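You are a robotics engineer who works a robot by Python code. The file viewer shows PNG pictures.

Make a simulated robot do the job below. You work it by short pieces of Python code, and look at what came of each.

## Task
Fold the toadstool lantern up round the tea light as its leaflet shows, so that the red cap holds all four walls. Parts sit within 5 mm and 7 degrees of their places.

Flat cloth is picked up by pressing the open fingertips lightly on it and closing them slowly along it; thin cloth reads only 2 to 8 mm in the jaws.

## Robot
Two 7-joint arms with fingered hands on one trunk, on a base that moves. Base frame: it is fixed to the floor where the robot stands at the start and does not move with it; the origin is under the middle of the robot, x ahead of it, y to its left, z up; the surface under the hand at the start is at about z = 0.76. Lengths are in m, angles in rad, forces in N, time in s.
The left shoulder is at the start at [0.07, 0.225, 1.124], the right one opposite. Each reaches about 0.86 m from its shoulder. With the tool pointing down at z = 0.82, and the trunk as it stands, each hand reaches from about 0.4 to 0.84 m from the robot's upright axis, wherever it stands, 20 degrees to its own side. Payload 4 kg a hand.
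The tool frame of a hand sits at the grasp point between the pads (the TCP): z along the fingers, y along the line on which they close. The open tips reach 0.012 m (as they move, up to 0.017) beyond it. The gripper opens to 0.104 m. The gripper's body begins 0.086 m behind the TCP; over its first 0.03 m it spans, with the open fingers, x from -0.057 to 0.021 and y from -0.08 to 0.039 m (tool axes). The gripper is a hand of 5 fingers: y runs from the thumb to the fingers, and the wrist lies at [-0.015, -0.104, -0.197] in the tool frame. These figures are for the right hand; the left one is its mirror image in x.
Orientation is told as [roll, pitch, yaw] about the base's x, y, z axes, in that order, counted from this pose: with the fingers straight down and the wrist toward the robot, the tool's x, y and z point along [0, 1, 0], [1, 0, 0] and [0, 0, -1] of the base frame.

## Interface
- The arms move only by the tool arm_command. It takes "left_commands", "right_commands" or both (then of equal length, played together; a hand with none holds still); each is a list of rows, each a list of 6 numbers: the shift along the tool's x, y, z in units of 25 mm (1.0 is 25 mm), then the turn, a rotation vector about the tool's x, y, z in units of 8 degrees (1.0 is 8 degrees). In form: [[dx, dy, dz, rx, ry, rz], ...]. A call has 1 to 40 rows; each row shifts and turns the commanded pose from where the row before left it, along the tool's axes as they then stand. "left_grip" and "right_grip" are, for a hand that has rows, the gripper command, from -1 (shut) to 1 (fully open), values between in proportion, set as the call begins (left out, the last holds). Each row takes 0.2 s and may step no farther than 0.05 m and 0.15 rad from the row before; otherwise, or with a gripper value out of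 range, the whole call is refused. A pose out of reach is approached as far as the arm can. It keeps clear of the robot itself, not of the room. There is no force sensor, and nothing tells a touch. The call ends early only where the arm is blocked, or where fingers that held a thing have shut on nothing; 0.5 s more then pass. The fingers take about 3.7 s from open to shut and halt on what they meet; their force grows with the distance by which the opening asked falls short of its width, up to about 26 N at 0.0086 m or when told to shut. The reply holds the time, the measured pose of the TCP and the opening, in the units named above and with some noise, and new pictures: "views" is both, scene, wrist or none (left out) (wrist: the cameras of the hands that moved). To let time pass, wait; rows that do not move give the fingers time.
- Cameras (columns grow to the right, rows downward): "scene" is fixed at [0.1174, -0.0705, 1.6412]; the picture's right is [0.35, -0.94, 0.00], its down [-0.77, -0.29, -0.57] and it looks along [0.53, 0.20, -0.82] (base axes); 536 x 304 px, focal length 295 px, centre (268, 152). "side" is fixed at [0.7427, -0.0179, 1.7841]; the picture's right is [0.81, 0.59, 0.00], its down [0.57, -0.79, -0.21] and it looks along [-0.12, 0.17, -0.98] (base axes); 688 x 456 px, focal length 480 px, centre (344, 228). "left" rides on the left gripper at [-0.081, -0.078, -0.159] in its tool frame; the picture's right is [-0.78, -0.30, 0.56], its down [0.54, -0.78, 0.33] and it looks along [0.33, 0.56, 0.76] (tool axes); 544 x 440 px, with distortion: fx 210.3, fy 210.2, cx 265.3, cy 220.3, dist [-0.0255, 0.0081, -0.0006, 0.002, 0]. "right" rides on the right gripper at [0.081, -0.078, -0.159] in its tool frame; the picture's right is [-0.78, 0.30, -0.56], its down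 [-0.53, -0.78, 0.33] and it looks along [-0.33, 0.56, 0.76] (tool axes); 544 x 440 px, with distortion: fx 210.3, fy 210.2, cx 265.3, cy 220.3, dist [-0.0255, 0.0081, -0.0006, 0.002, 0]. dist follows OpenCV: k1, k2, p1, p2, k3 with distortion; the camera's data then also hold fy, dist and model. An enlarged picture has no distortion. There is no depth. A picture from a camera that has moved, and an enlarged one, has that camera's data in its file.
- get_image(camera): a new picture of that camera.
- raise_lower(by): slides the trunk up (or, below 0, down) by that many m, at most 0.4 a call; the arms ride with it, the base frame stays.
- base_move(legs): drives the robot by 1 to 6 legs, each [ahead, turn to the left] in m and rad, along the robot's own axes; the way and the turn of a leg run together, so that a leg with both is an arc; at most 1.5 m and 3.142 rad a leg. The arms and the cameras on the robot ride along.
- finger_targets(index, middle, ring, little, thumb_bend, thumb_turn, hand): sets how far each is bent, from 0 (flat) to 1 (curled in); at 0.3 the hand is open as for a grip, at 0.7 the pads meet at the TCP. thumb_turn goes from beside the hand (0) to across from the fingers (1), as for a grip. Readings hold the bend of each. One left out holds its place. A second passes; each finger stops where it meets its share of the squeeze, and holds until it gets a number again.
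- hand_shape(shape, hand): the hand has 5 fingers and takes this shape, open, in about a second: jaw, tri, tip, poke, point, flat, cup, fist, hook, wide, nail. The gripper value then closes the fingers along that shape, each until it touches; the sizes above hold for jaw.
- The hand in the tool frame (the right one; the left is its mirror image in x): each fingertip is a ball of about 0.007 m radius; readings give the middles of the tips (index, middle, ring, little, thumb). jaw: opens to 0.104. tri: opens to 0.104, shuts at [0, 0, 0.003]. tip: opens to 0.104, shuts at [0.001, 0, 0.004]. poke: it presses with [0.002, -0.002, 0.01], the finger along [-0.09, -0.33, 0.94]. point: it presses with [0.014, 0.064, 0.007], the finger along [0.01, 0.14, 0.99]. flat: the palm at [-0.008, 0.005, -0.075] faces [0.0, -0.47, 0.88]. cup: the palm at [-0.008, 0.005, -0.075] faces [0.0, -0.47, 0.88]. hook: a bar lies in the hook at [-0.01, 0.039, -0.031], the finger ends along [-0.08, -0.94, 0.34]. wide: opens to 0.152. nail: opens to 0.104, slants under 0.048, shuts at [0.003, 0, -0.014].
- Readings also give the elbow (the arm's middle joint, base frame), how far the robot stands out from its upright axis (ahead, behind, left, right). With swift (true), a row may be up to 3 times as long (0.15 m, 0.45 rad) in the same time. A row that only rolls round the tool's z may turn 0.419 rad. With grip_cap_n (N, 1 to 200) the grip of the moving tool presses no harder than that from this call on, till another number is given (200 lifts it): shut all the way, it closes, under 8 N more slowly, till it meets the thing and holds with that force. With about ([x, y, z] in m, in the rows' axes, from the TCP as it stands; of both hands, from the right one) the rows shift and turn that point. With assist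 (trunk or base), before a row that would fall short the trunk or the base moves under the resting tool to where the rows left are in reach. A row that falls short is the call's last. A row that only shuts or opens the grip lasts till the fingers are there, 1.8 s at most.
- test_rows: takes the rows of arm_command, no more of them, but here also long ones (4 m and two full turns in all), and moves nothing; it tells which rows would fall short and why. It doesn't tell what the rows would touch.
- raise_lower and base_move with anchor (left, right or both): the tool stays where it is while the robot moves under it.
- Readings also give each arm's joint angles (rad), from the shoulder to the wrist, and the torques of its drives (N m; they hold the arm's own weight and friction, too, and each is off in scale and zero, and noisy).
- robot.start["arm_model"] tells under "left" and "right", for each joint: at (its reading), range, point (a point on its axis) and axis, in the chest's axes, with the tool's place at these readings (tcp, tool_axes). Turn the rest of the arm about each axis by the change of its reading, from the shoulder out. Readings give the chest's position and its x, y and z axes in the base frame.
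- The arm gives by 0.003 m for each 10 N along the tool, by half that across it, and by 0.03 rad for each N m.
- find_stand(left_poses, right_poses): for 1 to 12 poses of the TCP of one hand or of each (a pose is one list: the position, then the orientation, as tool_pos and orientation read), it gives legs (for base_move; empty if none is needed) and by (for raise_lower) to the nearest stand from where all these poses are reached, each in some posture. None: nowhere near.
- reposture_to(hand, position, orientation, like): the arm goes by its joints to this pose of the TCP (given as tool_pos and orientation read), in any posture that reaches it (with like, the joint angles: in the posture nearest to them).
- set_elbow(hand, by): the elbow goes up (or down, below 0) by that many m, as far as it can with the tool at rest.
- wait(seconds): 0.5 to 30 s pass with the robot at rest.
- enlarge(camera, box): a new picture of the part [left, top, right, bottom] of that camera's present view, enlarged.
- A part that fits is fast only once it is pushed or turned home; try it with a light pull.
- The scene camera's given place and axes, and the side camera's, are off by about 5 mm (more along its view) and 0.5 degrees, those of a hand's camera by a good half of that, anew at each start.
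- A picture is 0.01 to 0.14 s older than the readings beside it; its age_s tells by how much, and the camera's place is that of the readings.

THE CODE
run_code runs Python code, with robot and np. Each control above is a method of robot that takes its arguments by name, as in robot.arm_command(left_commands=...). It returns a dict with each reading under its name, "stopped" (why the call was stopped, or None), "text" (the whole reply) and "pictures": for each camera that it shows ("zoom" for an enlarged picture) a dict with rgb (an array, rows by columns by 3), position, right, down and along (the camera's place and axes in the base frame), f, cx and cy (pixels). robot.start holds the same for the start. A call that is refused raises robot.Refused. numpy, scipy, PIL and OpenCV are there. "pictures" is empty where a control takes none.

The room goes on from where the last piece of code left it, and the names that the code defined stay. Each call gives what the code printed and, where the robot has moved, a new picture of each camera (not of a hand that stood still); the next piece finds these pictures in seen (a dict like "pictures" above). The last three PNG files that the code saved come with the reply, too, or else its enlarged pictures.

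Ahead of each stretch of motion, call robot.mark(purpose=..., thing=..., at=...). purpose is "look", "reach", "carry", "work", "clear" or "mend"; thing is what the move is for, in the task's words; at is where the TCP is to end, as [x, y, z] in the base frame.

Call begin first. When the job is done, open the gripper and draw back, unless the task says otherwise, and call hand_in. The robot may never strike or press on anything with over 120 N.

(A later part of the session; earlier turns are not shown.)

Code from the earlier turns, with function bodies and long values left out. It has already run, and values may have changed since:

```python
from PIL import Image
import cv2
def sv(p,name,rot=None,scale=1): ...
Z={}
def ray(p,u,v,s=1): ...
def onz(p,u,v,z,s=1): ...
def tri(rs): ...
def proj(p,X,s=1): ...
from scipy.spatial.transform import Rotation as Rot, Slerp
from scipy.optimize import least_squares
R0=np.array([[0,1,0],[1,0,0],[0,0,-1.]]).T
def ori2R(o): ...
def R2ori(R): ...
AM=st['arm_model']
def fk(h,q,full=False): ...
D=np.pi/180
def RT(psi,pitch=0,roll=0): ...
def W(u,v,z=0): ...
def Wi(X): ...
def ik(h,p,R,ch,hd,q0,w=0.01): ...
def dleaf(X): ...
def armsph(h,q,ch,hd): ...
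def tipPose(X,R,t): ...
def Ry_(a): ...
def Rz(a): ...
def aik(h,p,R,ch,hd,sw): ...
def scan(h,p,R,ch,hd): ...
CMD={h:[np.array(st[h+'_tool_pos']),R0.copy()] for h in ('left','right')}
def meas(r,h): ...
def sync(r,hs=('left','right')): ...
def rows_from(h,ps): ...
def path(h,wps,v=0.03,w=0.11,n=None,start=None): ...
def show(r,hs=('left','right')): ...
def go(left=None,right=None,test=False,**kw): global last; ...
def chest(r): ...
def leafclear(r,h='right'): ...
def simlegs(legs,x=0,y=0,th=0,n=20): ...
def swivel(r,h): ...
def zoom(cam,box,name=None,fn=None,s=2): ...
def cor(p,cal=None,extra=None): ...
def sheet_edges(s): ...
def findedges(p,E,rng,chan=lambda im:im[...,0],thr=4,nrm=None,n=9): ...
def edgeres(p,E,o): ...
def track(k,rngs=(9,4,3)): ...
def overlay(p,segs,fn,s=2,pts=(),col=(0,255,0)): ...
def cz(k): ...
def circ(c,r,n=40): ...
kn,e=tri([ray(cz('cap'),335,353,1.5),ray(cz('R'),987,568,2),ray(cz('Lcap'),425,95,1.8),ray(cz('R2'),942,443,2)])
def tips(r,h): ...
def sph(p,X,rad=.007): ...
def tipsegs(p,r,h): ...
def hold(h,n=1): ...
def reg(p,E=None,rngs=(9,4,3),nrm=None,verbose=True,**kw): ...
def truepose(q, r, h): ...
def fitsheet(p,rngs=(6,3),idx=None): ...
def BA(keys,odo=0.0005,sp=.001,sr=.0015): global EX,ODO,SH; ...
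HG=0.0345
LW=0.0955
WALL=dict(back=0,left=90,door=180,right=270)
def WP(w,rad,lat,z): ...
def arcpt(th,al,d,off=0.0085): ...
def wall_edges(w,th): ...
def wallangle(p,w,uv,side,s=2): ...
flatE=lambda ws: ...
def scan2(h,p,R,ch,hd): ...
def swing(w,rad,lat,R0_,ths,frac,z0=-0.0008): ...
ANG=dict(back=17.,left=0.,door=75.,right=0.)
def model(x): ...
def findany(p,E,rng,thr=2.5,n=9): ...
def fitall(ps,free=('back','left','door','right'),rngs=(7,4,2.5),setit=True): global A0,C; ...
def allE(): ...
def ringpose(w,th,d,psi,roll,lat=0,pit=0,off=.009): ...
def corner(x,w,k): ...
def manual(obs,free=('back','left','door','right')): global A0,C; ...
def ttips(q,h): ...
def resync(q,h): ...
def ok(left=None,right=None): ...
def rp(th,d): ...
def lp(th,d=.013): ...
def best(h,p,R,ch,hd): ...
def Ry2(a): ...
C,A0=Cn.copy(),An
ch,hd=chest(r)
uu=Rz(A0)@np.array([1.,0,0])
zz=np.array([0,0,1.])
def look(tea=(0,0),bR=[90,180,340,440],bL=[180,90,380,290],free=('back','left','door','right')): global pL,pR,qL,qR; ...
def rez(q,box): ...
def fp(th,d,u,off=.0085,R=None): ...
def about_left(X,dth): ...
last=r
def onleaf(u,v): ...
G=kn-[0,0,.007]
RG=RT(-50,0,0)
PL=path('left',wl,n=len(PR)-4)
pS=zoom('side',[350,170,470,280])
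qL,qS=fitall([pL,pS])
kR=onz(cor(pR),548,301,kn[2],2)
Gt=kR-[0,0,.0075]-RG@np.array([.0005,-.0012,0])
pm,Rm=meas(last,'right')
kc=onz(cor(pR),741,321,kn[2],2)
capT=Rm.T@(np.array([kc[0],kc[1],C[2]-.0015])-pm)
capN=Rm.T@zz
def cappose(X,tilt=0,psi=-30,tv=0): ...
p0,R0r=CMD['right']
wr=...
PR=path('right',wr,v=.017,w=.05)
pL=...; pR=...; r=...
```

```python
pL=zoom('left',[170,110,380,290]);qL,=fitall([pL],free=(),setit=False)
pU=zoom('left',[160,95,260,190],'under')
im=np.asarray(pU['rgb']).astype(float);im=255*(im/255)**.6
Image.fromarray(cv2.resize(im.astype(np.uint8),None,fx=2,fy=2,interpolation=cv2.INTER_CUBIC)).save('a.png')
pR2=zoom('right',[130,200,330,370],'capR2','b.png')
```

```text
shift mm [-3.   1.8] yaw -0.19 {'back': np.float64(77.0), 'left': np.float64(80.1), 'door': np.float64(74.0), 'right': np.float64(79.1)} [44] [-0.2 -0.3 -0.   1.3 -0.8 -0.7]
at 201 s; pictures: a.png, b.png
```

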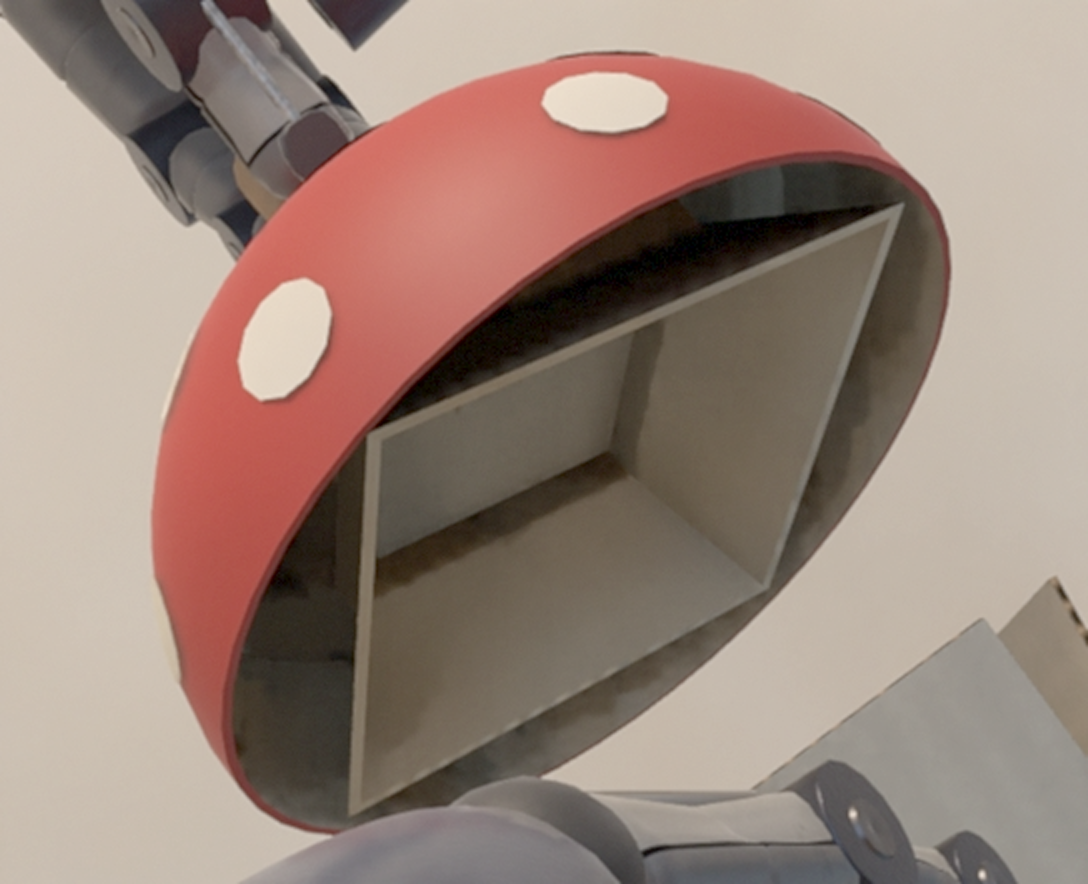

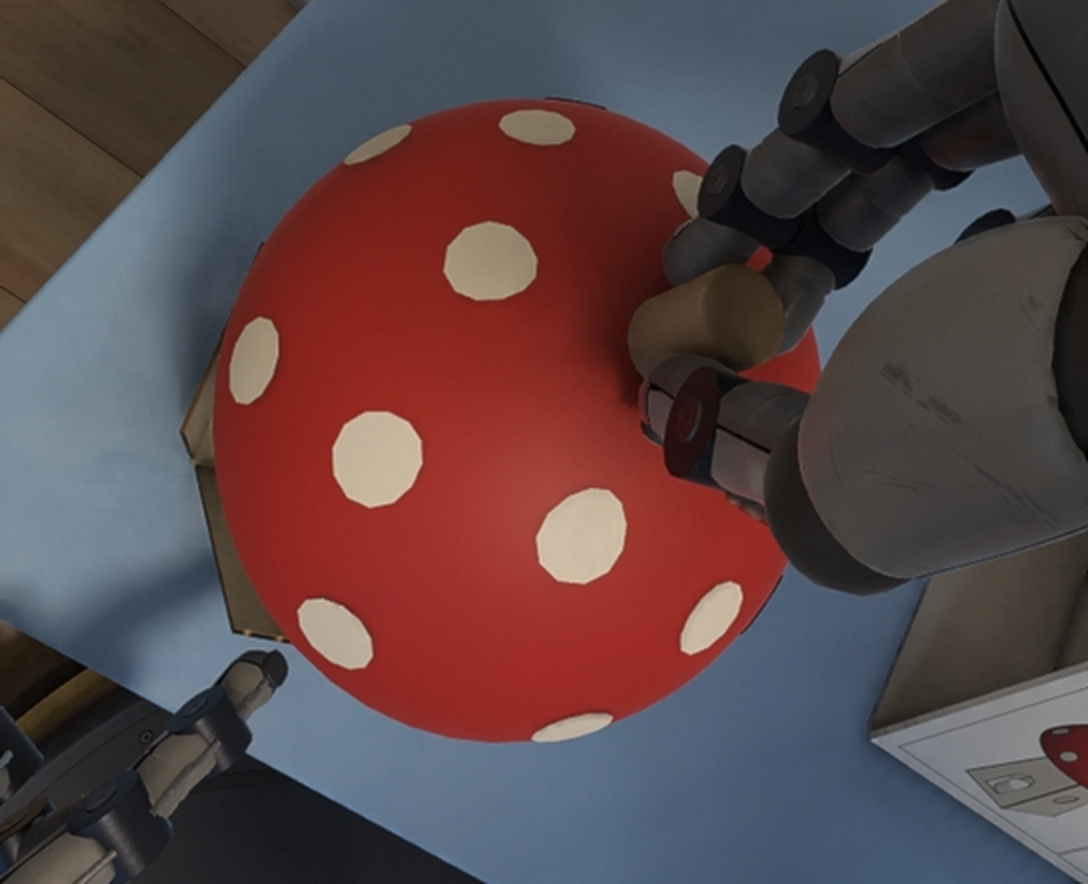

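```python
pc=cor(pU)
rim=[(949,270),(935,201),(880,152),(700,181),(560,252),(420,367),(320,488),(245,612),(222,710),(240,790),(290,826),(560,765),(660,697),(870,472),(930,360)]
co=[(369,433),(903,203),(768,588),(348,818)];ci=[(381,440),(890,220),(762,583),(358,803)]
SG=np.array([[-1,1],[-1,-1],[1,-1],[1,1.]])
def capR(x): return Rz(A0)@Rot.from_euler('XYZ',x[3:6]).as_matrix()
def res(x):
    c=W(*x[:3]);R=capR(x);a=np.linspace(0,2*np.pi,1500);cur=np.array([proj(pc,c+R@[.068*np.cos(t),.068*np.sin(t),0],2) for t in a[::5]])
    o=[]
    for q in rim:
        i=np.argmin(np.linalg.norm(cur[:-1]-q,axis=1));t=cur[i+1]-cur[i];t/=np.linalg.norm(t);d=np.array(q)-cur[i];o.append(d[0]*t[1]-d[1]*t[0])
    for k in range(4):
        o+=list(proj(pc,c+R@[*(SG[k]*x[6]),x[8]],2)-co[k]);o+=list(proj(pc,c+R@[*(SG[k]*x[7]),x[8]],2)-ci[k])
    o+=list(proj(pc,c+R@[*(SG[2]*x[9]),x[10]],2)-(627,473));o+=list(proj(pc,c+R@[*(SG[2]*x[9]),x[11]],2)-(611,452))
    return np.array(o)
so=least_squares(res,[.008,-.012,.138,0,.17,-.3,.046,.044,0,.026,.02,.026],x_scale=.01);x=so.x
print(x[:3].round(4),(x[3:6]/D).round(1),x[6:].round(4),so.fun.round(1))
pm,Rm=meas(last,'right');print(Wi(pm+Rm@capT))
```

```text
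[ 0.0067 -0.0115  0.1401] [ 0.5 12.  13.7] [0.0457 0.0436 0.0009 0.0266 0.0223 0.0269] [-1.1  0.3  5.3 -3.1  0.5  0.3 -3.2  0.7 -0.4  0.5 -0.8  0.5 -0.3 -2.1 -0.8  0.5  2.2  2.4  0.4  1.3 -1.8 -0.  -2.9 -1.8 -1.5 -1.8  1.2 -0.4 -1.5
  1.1  0.9  0.7 -0.6 -0.7  0.6]
[ 0.0079 -0.0105  0.1385]
at 201 s; pictures: none, as the robot has not moved
```

```python
capC,capRot=W(*x[:3]),capR(x);FU=dict(ho=.0457,hi=.0436,z0=.0009,h1=.0266,z1=.0223,z2=.027)
pm,Rm=meas(last,'right')
capT=Rm.T@(capC-pm);capM=Rm.T@capRot;print(capT.round(4),(capT+capM@[0,0,.0804]).round(4),capM.round(3))
def cappose(u,v,z,tu=0,tv=0,yaw=0):
    Rc=Rz(A0)@Rot.from_rotvec([tv*D,tu*D,0]).as_matrix()@Rz(yaw*D);R=Rc@capM.T
    return W(u,v,z)-R@capT,R
CMD['right']=[pm,Rm]
seq=[cappose(.0185,-.015,.115,9,9),cappose(.0185,-.015,.098,9,9),cappose(-.006,.002,.098,9,9),cappose(-.003,.001,.086),cappose(0,0,.068)]
for k in range(1,6):
    P_=path('right',seq[:k],v=.015);print(k,Rot.from_matrix(seq[k-1][1]@R0.T).as_euler('ZYX').round(2)/D,scan2('right',*seq[k-1],ch,hd)[35:]);go(right=P_,test=True)
def RV(beta,az=42):
    y=Rz(A0+az*D)@np.array([1.,0,0]);d=Rz(A0+(az-90)*D)@np.array([1.,0,0]);z_=np.cos(beta*D)*d-np.sin(beta*D)*zz
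    return np.c_[np.cross(y,z_),y,z_]
for b in (10,20,30):
    print(b,best('left',W(-.041,.0365,.062),RV(b),ch,hd),[ (sw,aik('left',W(-.041,.0365,.062),RV(b),ch,hd,sw*D)[0].round(2)) for sw in (20,50)])
print(AM['left']['range'])
```

```text
[ 0.0006 -0.0037  0.0718] [ 0.0008 -0.0009 -0.0085] [[ 0.393  0.919  0.002]
 [ 0.919 -0.393  0.035]
 [ 0.033 -0.012 -0.999]]
1 [-43.5448   9.7403   5.1566]   lim   65   64   80  107  140  171  L=0.480
5 rows: every row is in reach
right fingertips at the last pose, as now bent (base frame): [[0.789, 0.168, 0.94], [0.775, 0.158, 0.941], [0.762, 0.142, 1.009], [0.753, 0.134, 1.012], [0.768, 0.18, 0.947]]
2 [-43.5448   9.7403   5.1566]    77   65   62   75  101  132  161  L=0.485
6 rows: every row is in reach
right fingertips at the last pose, as now bent (base frame): [[0.789, 0.168, 0.923], [0.775, 0.158, 0.924], [0.762, 0.142, 0.992], [0.753, 0.134, 0.996], [0.768, 0.18, 0.93]]
3 [-43.5448   9.7403   5.1566]    88   76   71   81  104  133  167  L=0.488
9 rows: every row is in reach
right fingertips at the last pose, as now bent (base frame): [[0.773, 0.193, 0.923], [0.758, 0.183, 0.924], [0.745, 0.167, 0.993], [0.736, 0.158, 0.996], [0.751, 0.205, 0.93]]
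4 [-44.1178  -1.7189   0.    ]   lim  lim  lim  101  114  136  163  L=0.517
11 rows: every row is in reach
right fingertips at the last pose, as now bent (base frame): [[0.769, 0.204, 0.915], [0.754, 0.195, 0.916], [0.735, 0.192, 0.985], [0.726, 0.184, 0.989], [0.747, 0.217, 0.917]]
5 [-44.1178  -1.7189   0.    ]   lim  lim   98   99  110  130  156  L=0.523
13 rows: every row is in reach
right fingertips at the last pose, as now bent (base frame): [[0.771, 0.202, 0.896], [0.757, 0.193, 0.898], [0.738, 0.19, 0.967], [0.728, 0.183, 0.971], [0.749, 0.215, 0.898]]
10 sw70 m0.77 L0.470 out-0.05 [(20, array([-0.45,  0.21, -0.01,  1.62,  2.32, -0.46, -0.76])), (50, array([-0.37,  0.57, -0.41,  1.62, -2.71, -0.37, -1.73]))]
20 sw30 m0.68 L0.439 out-0.06 [(20, array([-0.48,  0.22, -0.  ,  1.76,  1.79, -0.33, -0.33])), (50, array([-0.4 ,  0.6 , -0.39,  1.76, -2.26, -0.16, -2.26]))]
30 sw20 m0.63 L0.411 out-0.06 [(20, array([-0.49,  0.24, -0.03,  1.88,  1.01, -0.32,  0.35])), (50, array([-0.4 ,  0.64, -0.4 ,  1.88, -0.68, -0.19,  2.36]))]
[[-1.15192, 2.96706], [-0.40143, 2.56563], [-2.56563, 2.56563], [0.03491, 2.51327], [-2.86234, 2.86234], [-2.00713, 2.00713], [-3.00197, 3.00197]]
at 201 s; pictures: scene, side
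```

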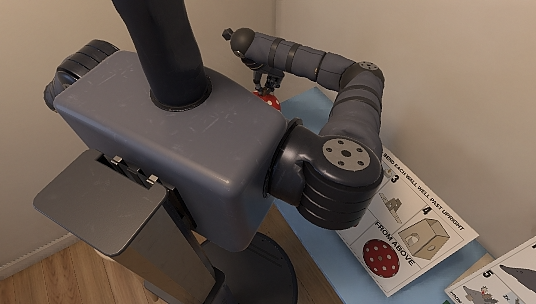

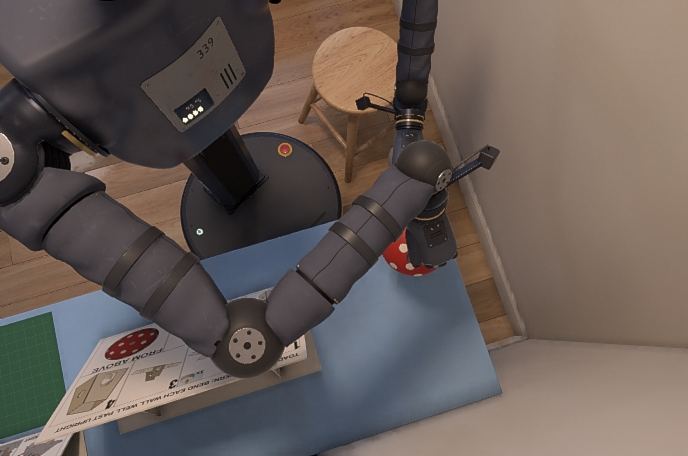

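```python
def dots(p):
    im=np.asarray(p['rgb']).astype(float);red=((im[...,0]>1.9*im[...,1])&(im[...,0]>35)).astype(np.uint8)
    n,lab,st,ce=cv2.connectedComponentsWithStats(1-red,connectivity=4);o=[]
    for i in range(1,n):
        if 150<st[i,4]<4000:
            m=lab==i;c=cv2.convexHull(np.argwhere(m)[:,::-1].astype(np.int32))
            if st[i,4]/cv2.contourArea(c)>.97 and im[m][:,1].mean()>70: o.append(ce[i]+.5)
    return np.array(o)
def ondome(p,uv,c,R):
    o,d=ray(p,*uv,1);S_=np.array([.0692,.0692,.0645]);o=(R.T@(o-c)+[0,0,.012])/S_;d=R.T@d/S_
    t=(-(o@d)-np.sqrt((o@d)**2-(d@d)*(o@o-1)))/(d@d);return (o+t*d)*S_-[0,0,.012]
# model from the picture with the cap level on the table
p1=cor(Z['capR']);d1=dots(p1);p2=cor(Z['capR2']);d2=dots(p2);print(d1.round(0),d2.round(0))
c1=np.array([kc[0],kc[1],C[2]-.0015]);DM=np.array([ondome(p1,uv,c1,np.eye(3)) for uv in d1]);print(np.c_[np.hypot(DM[:,0],DM[:,1]),DM[:,2],np.arctan2(DM[:,1],DM[:,0])/D].round(4))
def capfit(p,c0,R0_,knob=None):
    d=dots(p);x=np.zeros(6)
    for it in range(2):
        P=np.array([proj(p,c0+x[:3]+Rot.from_rotvec(x[3:]).as_matrix()@R0_@m,1) for m in DM]);dd=np.linalg.norm(P[:,None]-d[None],axis=2);j=dd.argmin(1);k=dd.min(1)<25
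        def f(x):
            R=Rot.from_rotvec(x[3:]).as_matrix()@R0_;o=[proj(p,c0+x[:3]+R@DM[i],1)-d[j[i]] for i in np.where(k)[0]]
            if knob is not None: o.append((proj(p,c0+x[:3]+R@[0,0,.0804],2)-knob)/3)
            return np.concatenate(o+[(x[:3]+(R-R0_)@[0,0,.069])/.003*.3])
        s_=least_squares(f,x,x_scale=.01);x=s_.x
    print('dots',k.sum(),'rms',np.sqrt((s_.fun**2).mean()).round(2));return c0+x[:3],Rot.from_rotvec(x[3:]).as_matrix()@R0_
c2,R2=capfit(p2,capC,Ry2(12*D)@Rz(15*D),knob=(743,318))
def capinfo(c,R):
    M=Rz(-A0)@R;n=M[:,2];Q=Rot.align_vectors([n],[[0,0,1.]])[0];rv=Q.as_rotvec()/D;yw=(Q.inv()*Rot.from_matrix(M)).as_rotvec()[2]/D
    print('cap',Wi(c).round(4),'tu %.1f tv %.1f yaw %.1f'%(rv[1],rv[0],yw));return yw
y2=capinfo(c2,R2);y1=capinfo(capC,capRot)
overlay(p1,circ(c1,.068,60)+circ(kc,.009),'a.png')
```

```text
[[261.  63.]
 [242. 138.]
 [128. 193.]
 [194. 240.]
 [298. 270.]
 [364. 299.]
 [181. 323.]] [[269.  64.]
 [245. 131.]
 [127. 180.]
 [188. 229.]
 [291. 268.]
 [356. 309.]
 [168. 317.]]
[[   0.0529    0.0295   -5.2299]
 [   0.0343    0.044    41.8159]
 [   0.0635    0.0136   67.5041]
 [   0.0492    0.0334   90.3857]
 [   0.0345    0.0439  139.0405]
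 [   0.0547    0.0275 -173.2576]
 [   0.0636    0.0134  114.24  ]]
dots 7 rms 0.23
cap [ 0.0056 -0.0116  0.1385] tu 11.7 tv 0.7 yaw 35.8
cap [ 0.0067 -0.0115  0.1401] tu 12.0 tv 0.5 yaw 13.7
at 201 s; pictures: a.png
```

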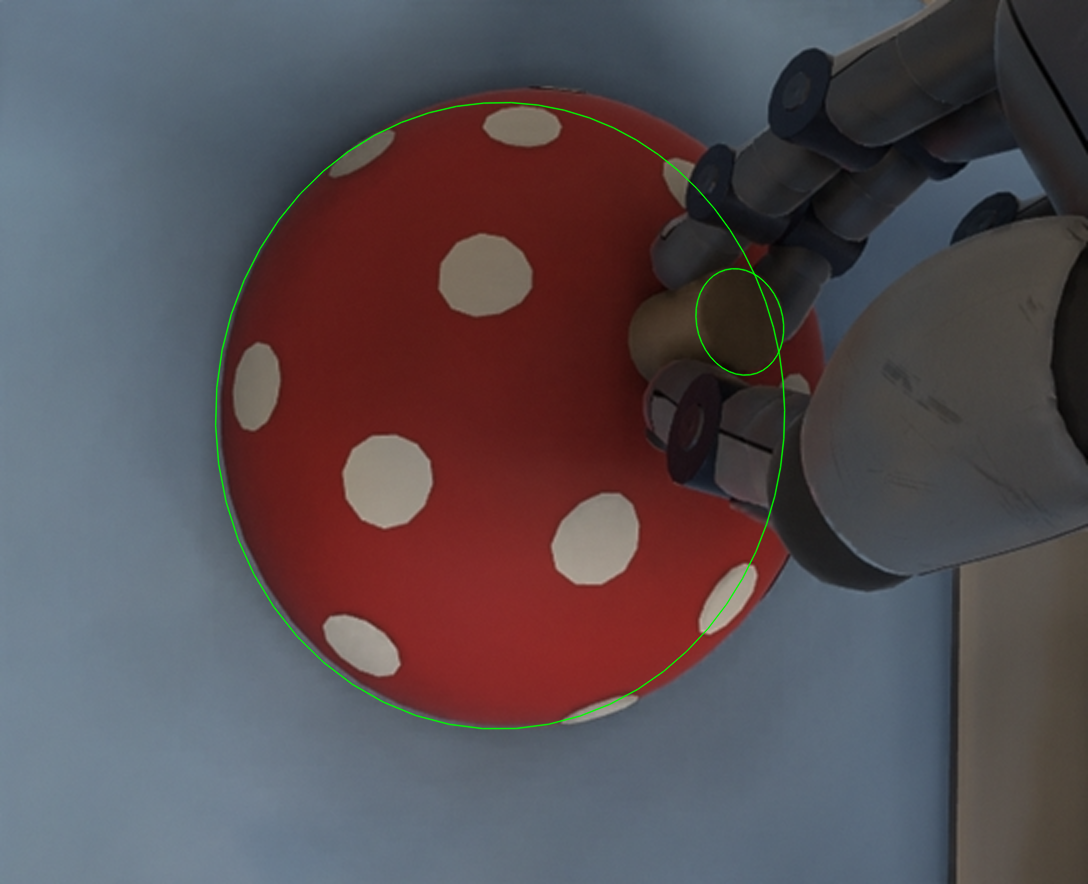

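```python
DM=DM@Rz((y2-y1)*D).T
def tipc(w,th=None):
    th=(ANG[w] if th is None else th)*D;return [WP(w,HG+LW*np.cos(th)+.0015*np.sin(th),l,LW*np.sin(th)-.0015*np.cos(th)) for l in (-.0229,.0229)]
def rel(c,R,ang={}):
    for w in WALL:
        o=[]
        for X in tipc(w,ang.get(w)):
            q=Rz(-WALL[w]*D)@R.T@(X-c);lim=np.interp(q[2],[.0009,.0223],[.0436,.0266]);o.append('rad %5.1f lat %5.1f depth %5.1f gap %5.1f'%(*(1000*q),1000*(lim-q[0])))
        print('%-6s'%w,' | '.join(o))
def capof(P): return P[0]+P[1]@capT,P[1]@capM
def capE(c,R):
    a=np.linspace(0,2*np.pi,61);X=c+(.068*np.c_[np.cos(a),np.sin(a),0*a])@R.T;Q=[c+R@[*(s_*.0436),.0009] for s_ in SG]
    return list(zip(X[:-1],X[1:]))+[(Q[i],Q[i-1]) for i in range(4)]
PA=cappose(.026,-.021,.106,12,12);rel(*capof(PA));print();rel(*capof(cappose(.019,-.020,.094,12,12)))
PR=path('right',[cappose(.022,-.019,.122,12,9,3),PA],v=.008,w=.05)
pL=zoom('left',[170,110,380,290]);qL,qS=fitall([pL,pS],free=(),setit=False);resync(qL,'left');tL=np.array(last['left_fingertips'][0]);RLs=CMD['left'][1]
PL=path('left',[tipPose(W(-.0655,-.010,.054),RLs,tL)],n=len(PR))
def look2(bL=[170,110,350,260],free=('door','left','right','back'),fit=True):
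    global pR,pL,qL,cc,cR,capT,capM
    pR=zoom('right',[130,200,330,370]);pL=zoom('left',bL)
    pm,Rm=meas(last,'right');cc,cR=capfit(cor(pR),*capof((pm,Rm)));capT=Rm.T@(cc-pm);capM=Rm.T@cR
    if fit: qL,=fitall([pL],free=free)
    else: qL=cor(pL);qL['raw']=pL
    capinfo(cc,cR);rel(cc,cR);print('L tip',ttips(qL,'left')[0].round(4))
    overlay(cor(pR),allE()+capE(cc,cR),'a.png');overlay(qL,allE()+capE(cc,cR),'b.png')
    im=255*(np.asarray(pL['rgb'])/255.)**.65;Image.fromarray(cv2.resize(im.astype(np.uint8),None,fx=2,fy=2,interpolation=cv2.INTER_CUBIC)).save('c.png')
if ok(left=PL,right=PR):
    r=go(left=PL,right=PR);look2(fit=False)
```

```text
back   rad  33.5 lat  -3.9 depth  -5.8 gap  10.1 | rad  34.5 lat  40.9 depth -15.3 gap   9.1
left   rad  69.1 lat  -1.1 depth -27.4 gap -25.5 | rad  68.1 lat  43.7 depth -36.9 gap -24.5
door   rad  82.4 lat -38.0 depth -41.3 gap -38.8 | rad  83.4 lat   6.8 depth -31.8 gap -39.8
right  rad  35.9 lat -46.0 depth -15.2 gap   7.7 | rad  34.9 lat  -1.2 depth  -5.8 gap   8.7

back   rad  37.8 lat  -2.3 depth   7.3 gap   0.7 | rad  38.8 lat  42.5 depth  -2.1 gap   4.8
left   rad  70.8 lat  -5.4 depth -14.3 gap -27.2 | rad  69.8 lat  39.4 depth -23.7 gap -26.2
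door   rad  78.0 lat -39.7 depth -28.1 gap -34.4 | rad  79.0 lat   5.1 depth -18.7 gap -35.4
right  rad  34.3 lat -41.6 depth  -2.1 gap   9.3 | rad  33.3 lat   3.2 depth   7.3 gap   5.2
shift mm [-0. -0.] yaw -0.01 {'back': np.float64(77.0), 'left': np.float64(80.1), 'door': np.float64(74.0), 'right': np.float64(79.1)} [43, 104] [ 0.2 -0.6  1.   1.7 -0.3 -0.7  0.  -0.   0.   0.   0.  -0. ]
10 rows: every row is in reach
t 203.8 stopped None chest [0.3013, 0.1435, 1.2804]
left pos [0.6806 0.268  0.7718] err mm [-0.9  2.  -0. ] rot err deg [0.09 0.04 0.04] w 0.0961 point bend [0.29, 1.0, 1.0, 1.0, 0.98, 0.87]
   q [0.068, 0.974, -1.159, 1.567, 0.606, 0.658, 0.0] tq [4.76, 8.36, 3.8, 3.62, 0.01, 1.15, -0.03] elbow [0.4585, 0.6128, 1.0809]
   tips [[-0.0139, 0.0615, -0.0004], [0.0082, -0.0072, -0.0578], [0.0247, -0.01, -0.0631], [0.0371, -0.0082, -0.0676], [-0.0179, 0.0313, -0.0269]]
right pos [0.7855 0.156  0.9363] err mm [ 1.4 -1.9  1.2] rot err deg [-0.01  0.49 -0.03] w 0.0068 tri bend [0.67, 0.7, 1.0, 1.0, 0.64, 1.0]
   q [1.176, 0.065, -1.536, 1.581, 0.787, -1.716, 2.145] tq [13.64, -2.33, 6.68, 5.08, -0.26, -0.4, -0.31] elbow [0.6407, -0.1318, 1.1552]
   tips [[0.0096, 0.009, 0.0051], [-0.0097, 0.007, 0.0039], [-0.0247, -0.004, -0.0658], [-0.0365, -0.0049, -0.0701], [0.0009, -0.016, 0.0026]]
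dots 7 rms 0.11
cap [ 0.0259 -0.0206  0.106 ] tu 12.4 tv 11.7 yaw 7.3
back   rad  32.8 lat  -8.5 depth  -5.5 gap  10.8 | rad  39.5 lat  35.9 depth -14.7 gap   4.1
left   rad  68.1 lat -10.0 depth -26.9 gap -24.5 | rad  72.8 lat  34.5 depth -36.7 gap -29.2
door   rad  76.6 lat -47.8 depth -41.6 gap -33.0 | rad  83.3 lat  -3.5 depth -32.3 gap -39.7
right  rad  30.2 lat -50.0 depth -15.6 gap  13.4 | rad  34.9 lat  -5.5 depth  -5.8 gap   8.7
L tip [-0.067  -0.0085  0.0539]
at 204 s; pictures: scene, right, left, side, a.png, b.png, c.png
```

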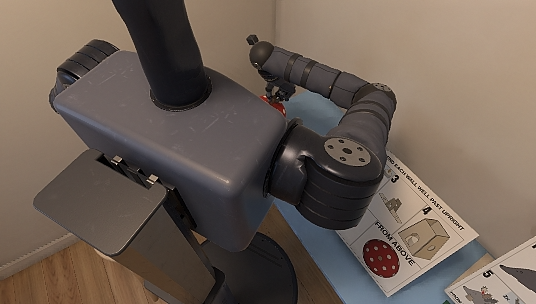

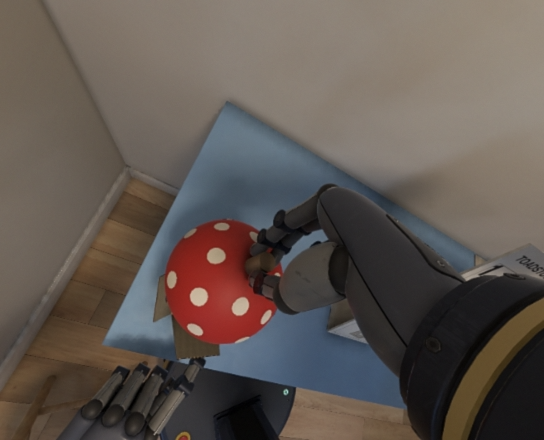

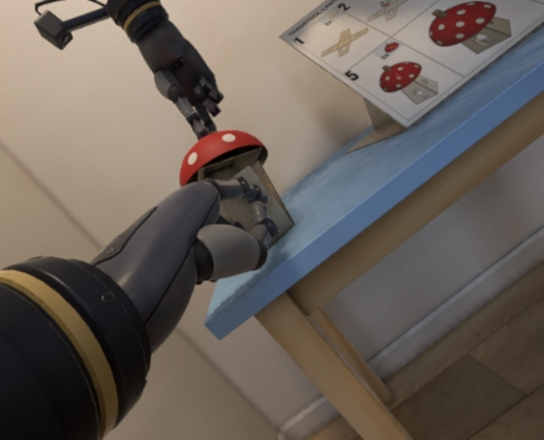

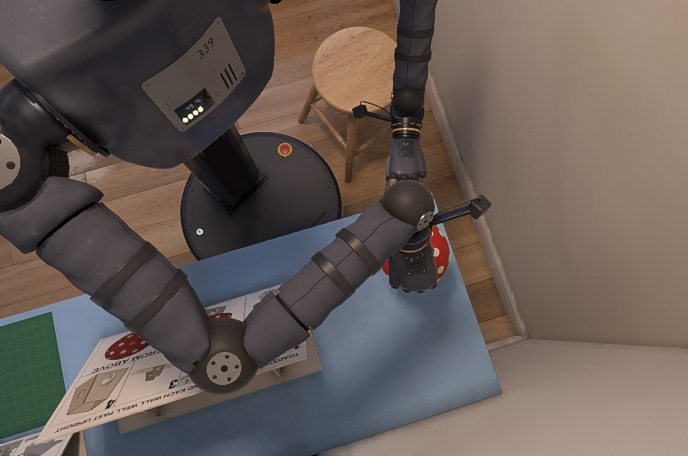

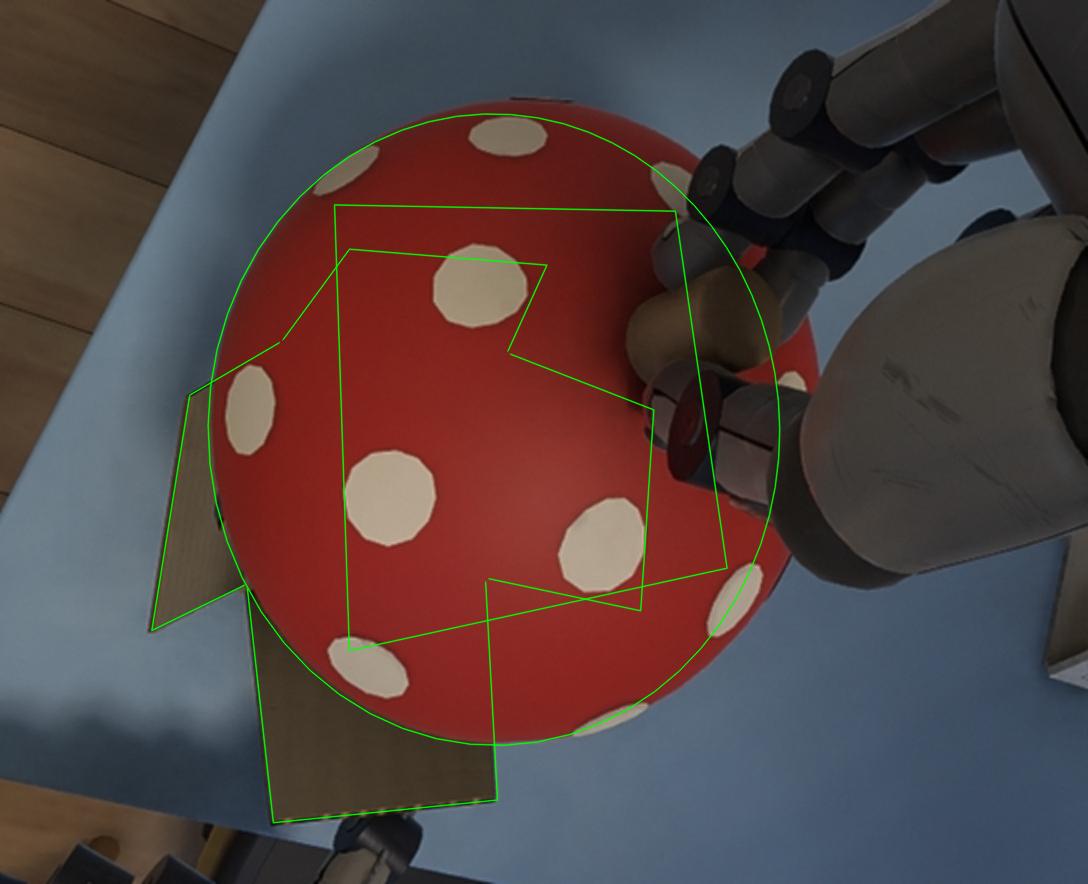

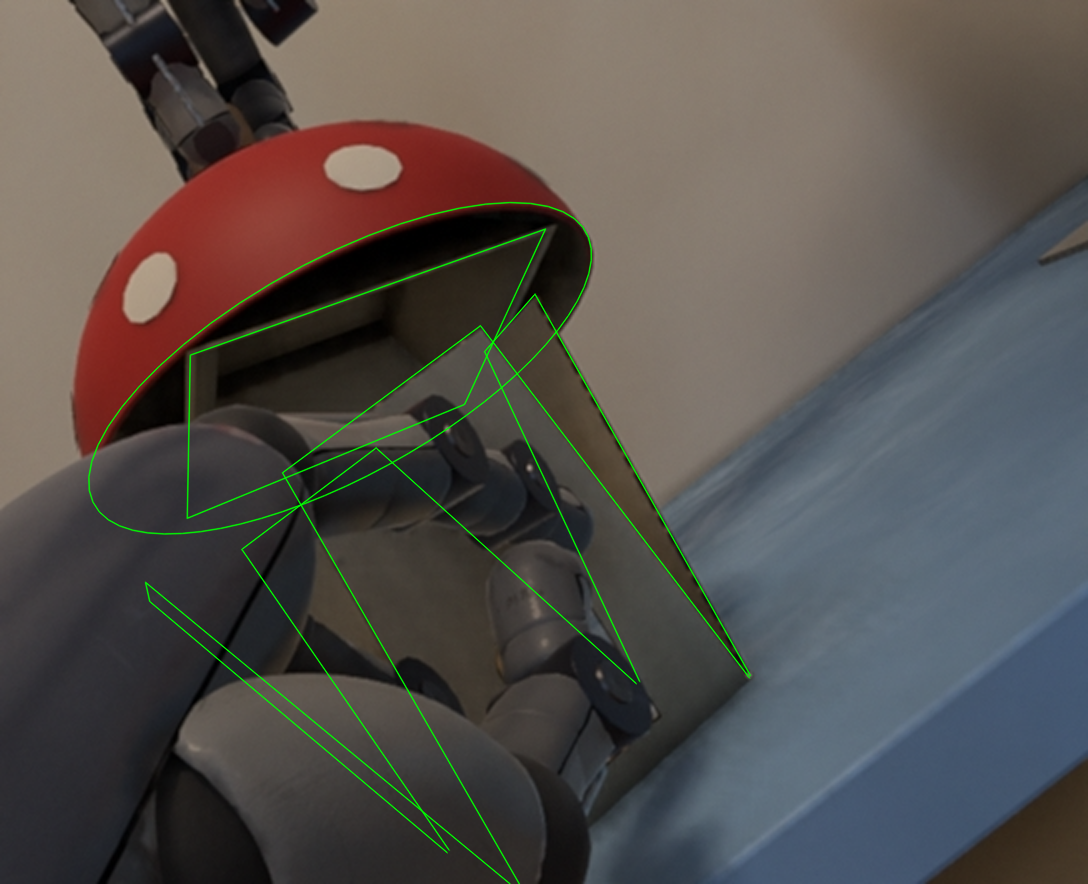

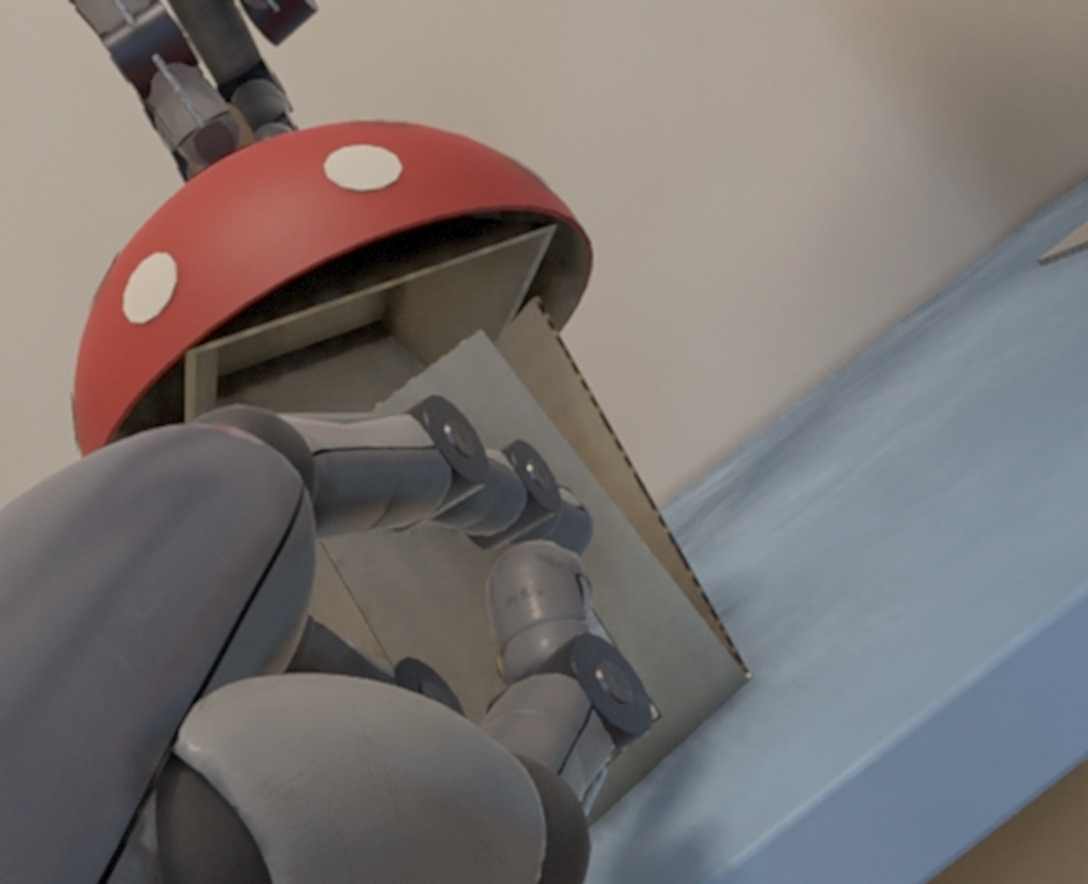

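```python
CMD['right']=list(meas(last,'right'));sync(last,['left']);RLs=CMD['left'][1]
PB=cappose(.019,-.018,.095,12,12,1);PC=cappose(-.004,-.016,.0935,12,12,1)
rel(*capof(PC),dict(door=82.5,back=92))
P1=path('right',[cappose(.024,-.020,.101,12,12,2),PB],v=.005,w=.04);P2=path('right',[PC],v=.004,start=PB)
L1=path('left',[tipPose(W(-.0605,-.010,.054),RLs,tL)],n=len(P1));L2=path('left',[tipPose(W(-.052,-.010,.055),RLs,tL)],n=len(P2),start=L1[-1])
robot.mark(purpose='work',thing='red cap over the four walls',at=[float(x) for x in cappose(0,0,.069)[0]])
go(right=P1+P2+path('right',[cappose(-.003,-.016,.089,0,12,1),cappose(0,0,.086,0,0,1),cappose(0,0,.068,0,0,1)],start=PC),test=True)
if ok(left=L1+L2,right=P1+P2):
    r=go(left=L1+L2,right=P1+P2);ANG.update(door=82.5,back=92);look2(fit=False)
```

```text
back   rad  35.2 lat  -6.2 depth  10.9 gap   0.5 | rad  37.0 lat  38.6 depth   1.4 gap   6.2
left   rad  67.0 lat -28.9 depth  -8.2 gap -23.4 | rad  66.8 lat  15.9 depth -17.7 gap -23.2
door   rad  42.2 lat -38.0 depth -16.3 gap   1.4 | rad  44.0 lat   6.7 depth  -6.8 gap  -0.4
right  rad  37.2 lat -20.0 depth   3.9 gap   4.0 | rad  37.0 lat  24.8 depth  13.4 gap  -3.3
22 rows: every row is in reach
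right fingertips at the last pose, as now bent (base frame): [[0.771, 0.203, 0.897], [0.756, 0.193, 0.898], [0.734, 0.193, 0.967], [0.724, 0.186, 0.971], [0.748, 0.216, 0.898]]
15 rows: every row is in reach
t 207.2 stopped None chest [0.3012, 0.1432, 1.2805]
left pos [0.6952 0.2593 0.7721] err mm [ 1.1 -1.9 -0.8] rot err deg [ 0.1   0.06 -0.  ] w 0.0961 point bend [0.29, 1.0, 1.0, 1.0, 0.98, 0.87]
   q [0.101, 0.953, -1.161, 1.553, 0.595, 0.634, 0.023] tq [5.22, 8.02, 4.08, 4.11, 0.04, 1.1, 0.01] elbow [0.467, 0.6063, 1.0787]
   tips [[-0.0139, 0.0615, -0.0004], [0.0082, -0.0072, -0.0578], [0.0247, -0.01, -0.0631], [0.0371, -0.0082, -0.0676], [-0.0179, 0.0313, -0.0269]]
right pos [0.7569 0.1721 0.9218] err mm [-1.3  1.3 -2.1] rot err deg [ 0.23 -0.23  0.41] w 0.0074 tri bend [0.67, 0.7, 1.0, 1.0, 0.63, 1.0]
   q [1.131, 0.01, -1.552, 1.587, 0.782, -1.792, 2.292] tq [12.58, -3.83, 6.37, 5.05, -0.23, -0.42, -0.27] elbow [0.638, -0.1155, 1.1406]
   tips [[0.0096, 0.009, 0.0051], [-0.0097, 0.007, 0.0039], [-0.0247, -0.004, -0.0658], [-0.0365, -0.0049, -0.0701], [0.0001, -0.015, 0.0033]]
dots 7 rms 0.14
cap [-0.0037 -0.0131  0.0932] tu 11.3 tv 13.3 yaw 1.2
back   rad  34.8 lat  -8.9 depth  11.5 gap   0.3 | rad  36.8 lat  35.6 depth   1.1 gap   6.7
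left   rad  63.8 lat -28.8 depth  -9.1 gap -20.2 | rad  63.7 lat  16.1 depth -18.0 gap -20.1
door   rad  42.6 lat -35.2 depth -15.7 gap   1.0 | rad  44.5 lat   9.4 depth  -5.2 gap  -0.9
right  rad  39.8 lat -20.6 depth   5.9 gap  -0.1 | rad  39.6 lat  24.3 depth  14.8 gap  -7.1
L tip [-0.0502 -0.0114  0.0541]
at 207 s; pictures: scene, right, left, side, a.png, b.png, c.png
```

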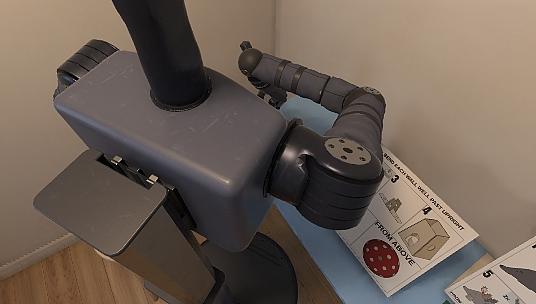

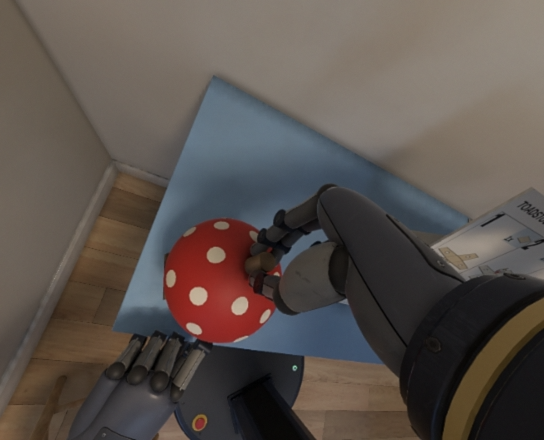

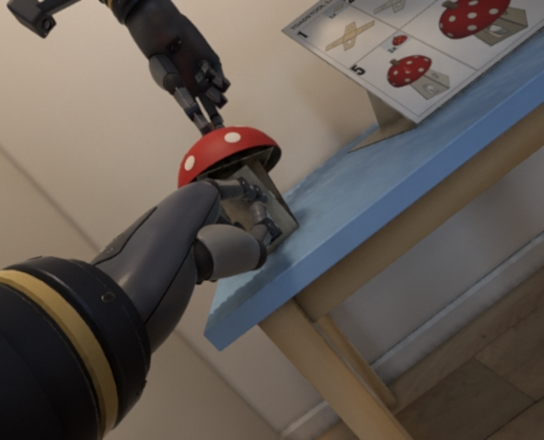

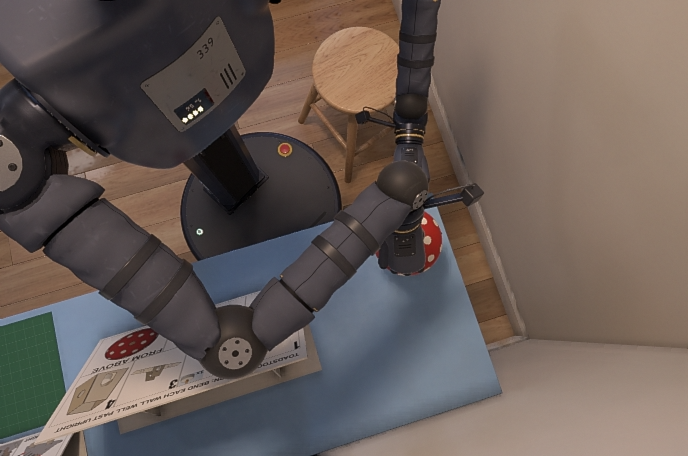

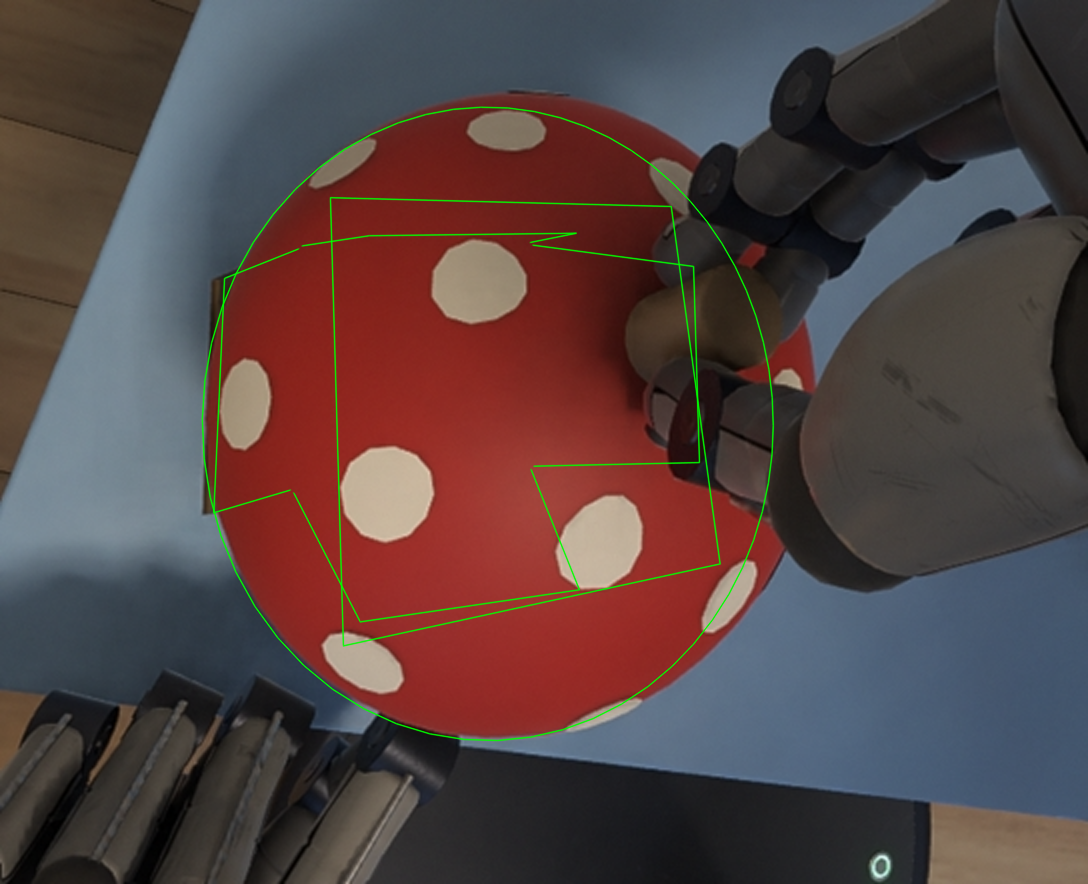

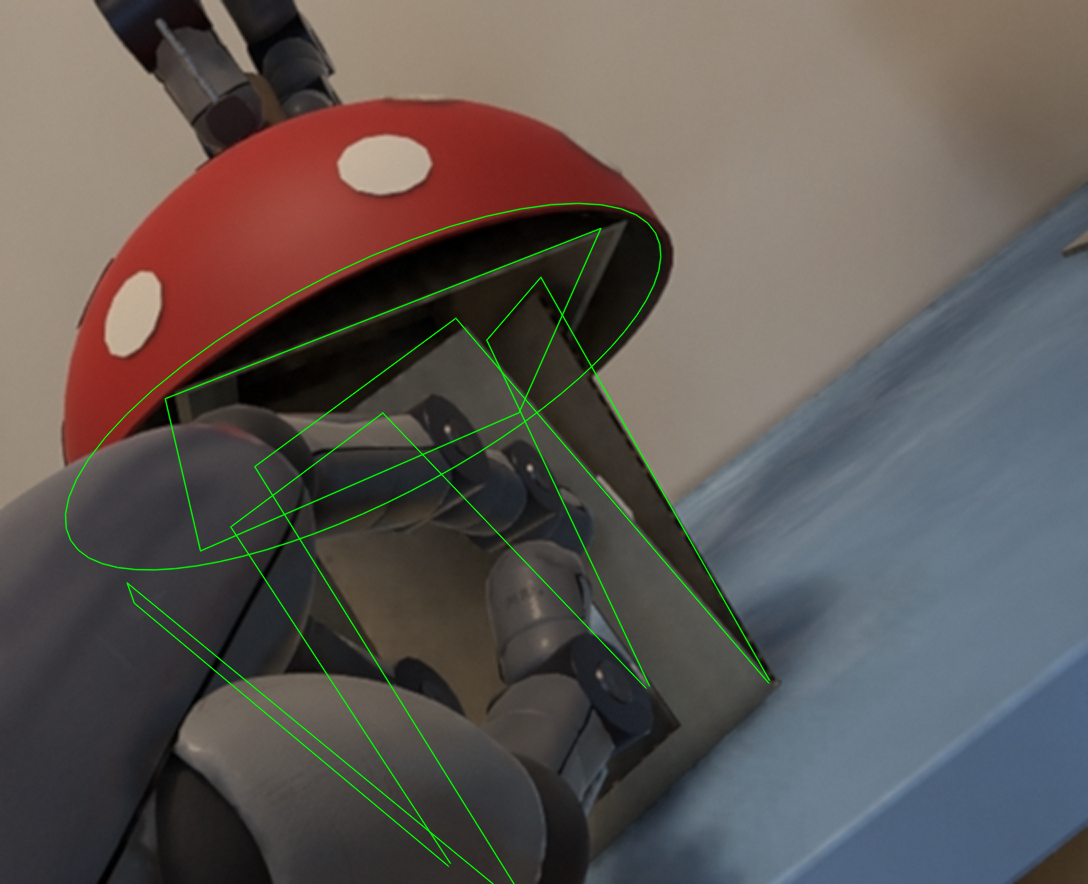

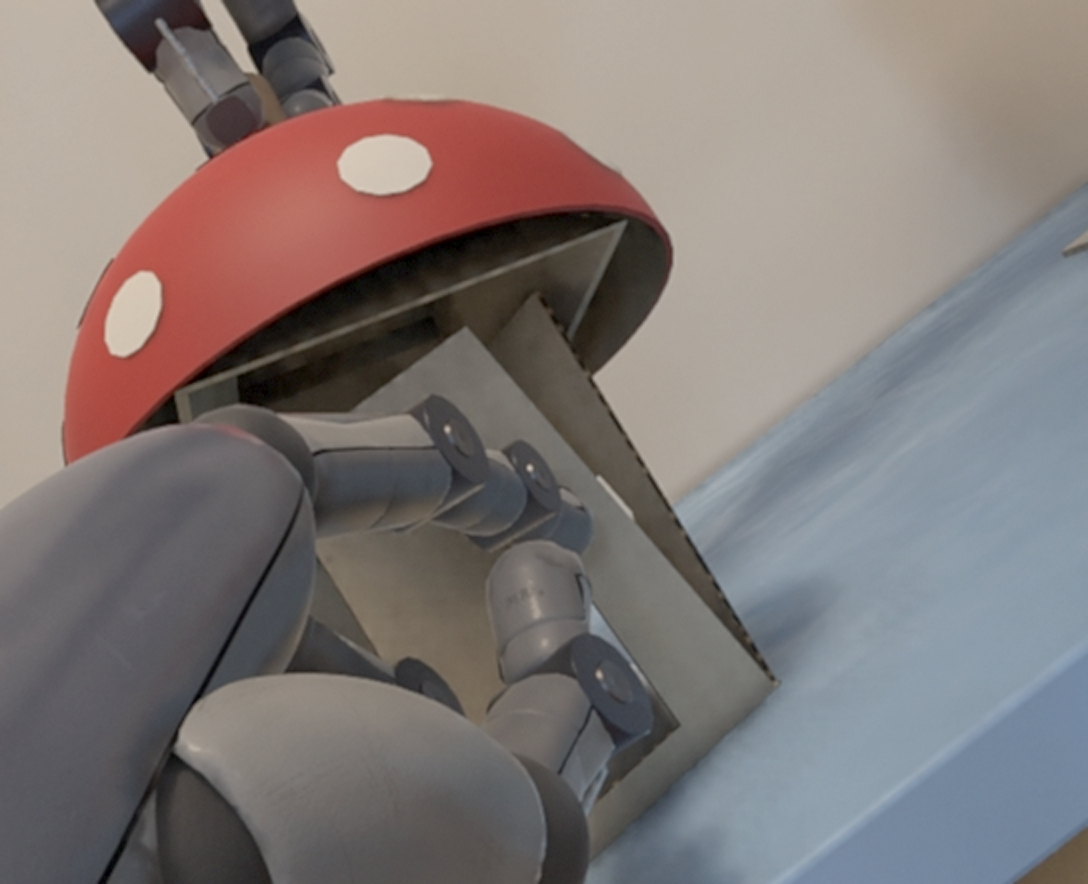

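```python
X0=Wi(CMD['left'][0]+CMD['left'][1]@tL);RLs=RT(A0/D-36,48,0)
PL=path('left',[tipPose(W(*(X0+[.006,0,-.0005])),RLs,tL)],n=5)
if ok(left=PL):
    r=go(left=PL);ANG.update(door=87.5,right=82);look2(fit=False)
```

```text
5 rows: every row is in reach
t 208.7 stopped None chest [0.3011, 0.1433, 1.2805]
left pos [0.7025 0.2555 0.7714] err mm [ 1.2 -0.7  2.1] rot err deg [-0.32  0.25  0.05] w 0.0961 point bend [0.29, 1.0, 1.0, 1.0, 0.98, 0.87]
   q [0.122, 0.902, -1.18, 1.461, 0.562, 0.745, 0.066] tq [6.07, 7.26, 3.8, 3.28, 0.04, 1.01, 0.0] elbow [0.4692, 0.5998, 1.064]
   tips [[-0.0139, 0.0615, -0.0004], [0.0082, -0.0072, -0.0578], [0.0247, -0.01, -0.0631], [0.0371, -0.0082, -0.0676], [-0.0179, 0.0313, -0.0269]]
dots 7 rms 0.13
cap [-0.0038 -0.0128  0.0931] tu 11.5 tv 13.3 yaw 1.2
back   rad  34.9 lat  -9.1 depth  11.7 gap   0.1 | rad  36.9 lat  35.4 depth   1.2 gap   6.4
left   rad  63.6 lat -28.9 depth  -9.0 gap -20.0 | rad  63.5 lat  16.0 depth -18.0 gap -19.9
door   rad  34.5 lat -35.2 depth -13.3 gap   9.1 | rad  36.5 lat   9.4 depth  -2.8 gap   7.1
right  rad  35.2 lat -20.5 depth   5.8 gap   4.5 | rad  35.1 lat  24.4 depth  14.8 gap  -2.5
L tip [-0.0445 -0.0099  0.0568]
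at 209 s; pictures: scene, left, side, a.png, b.png, c.png
```

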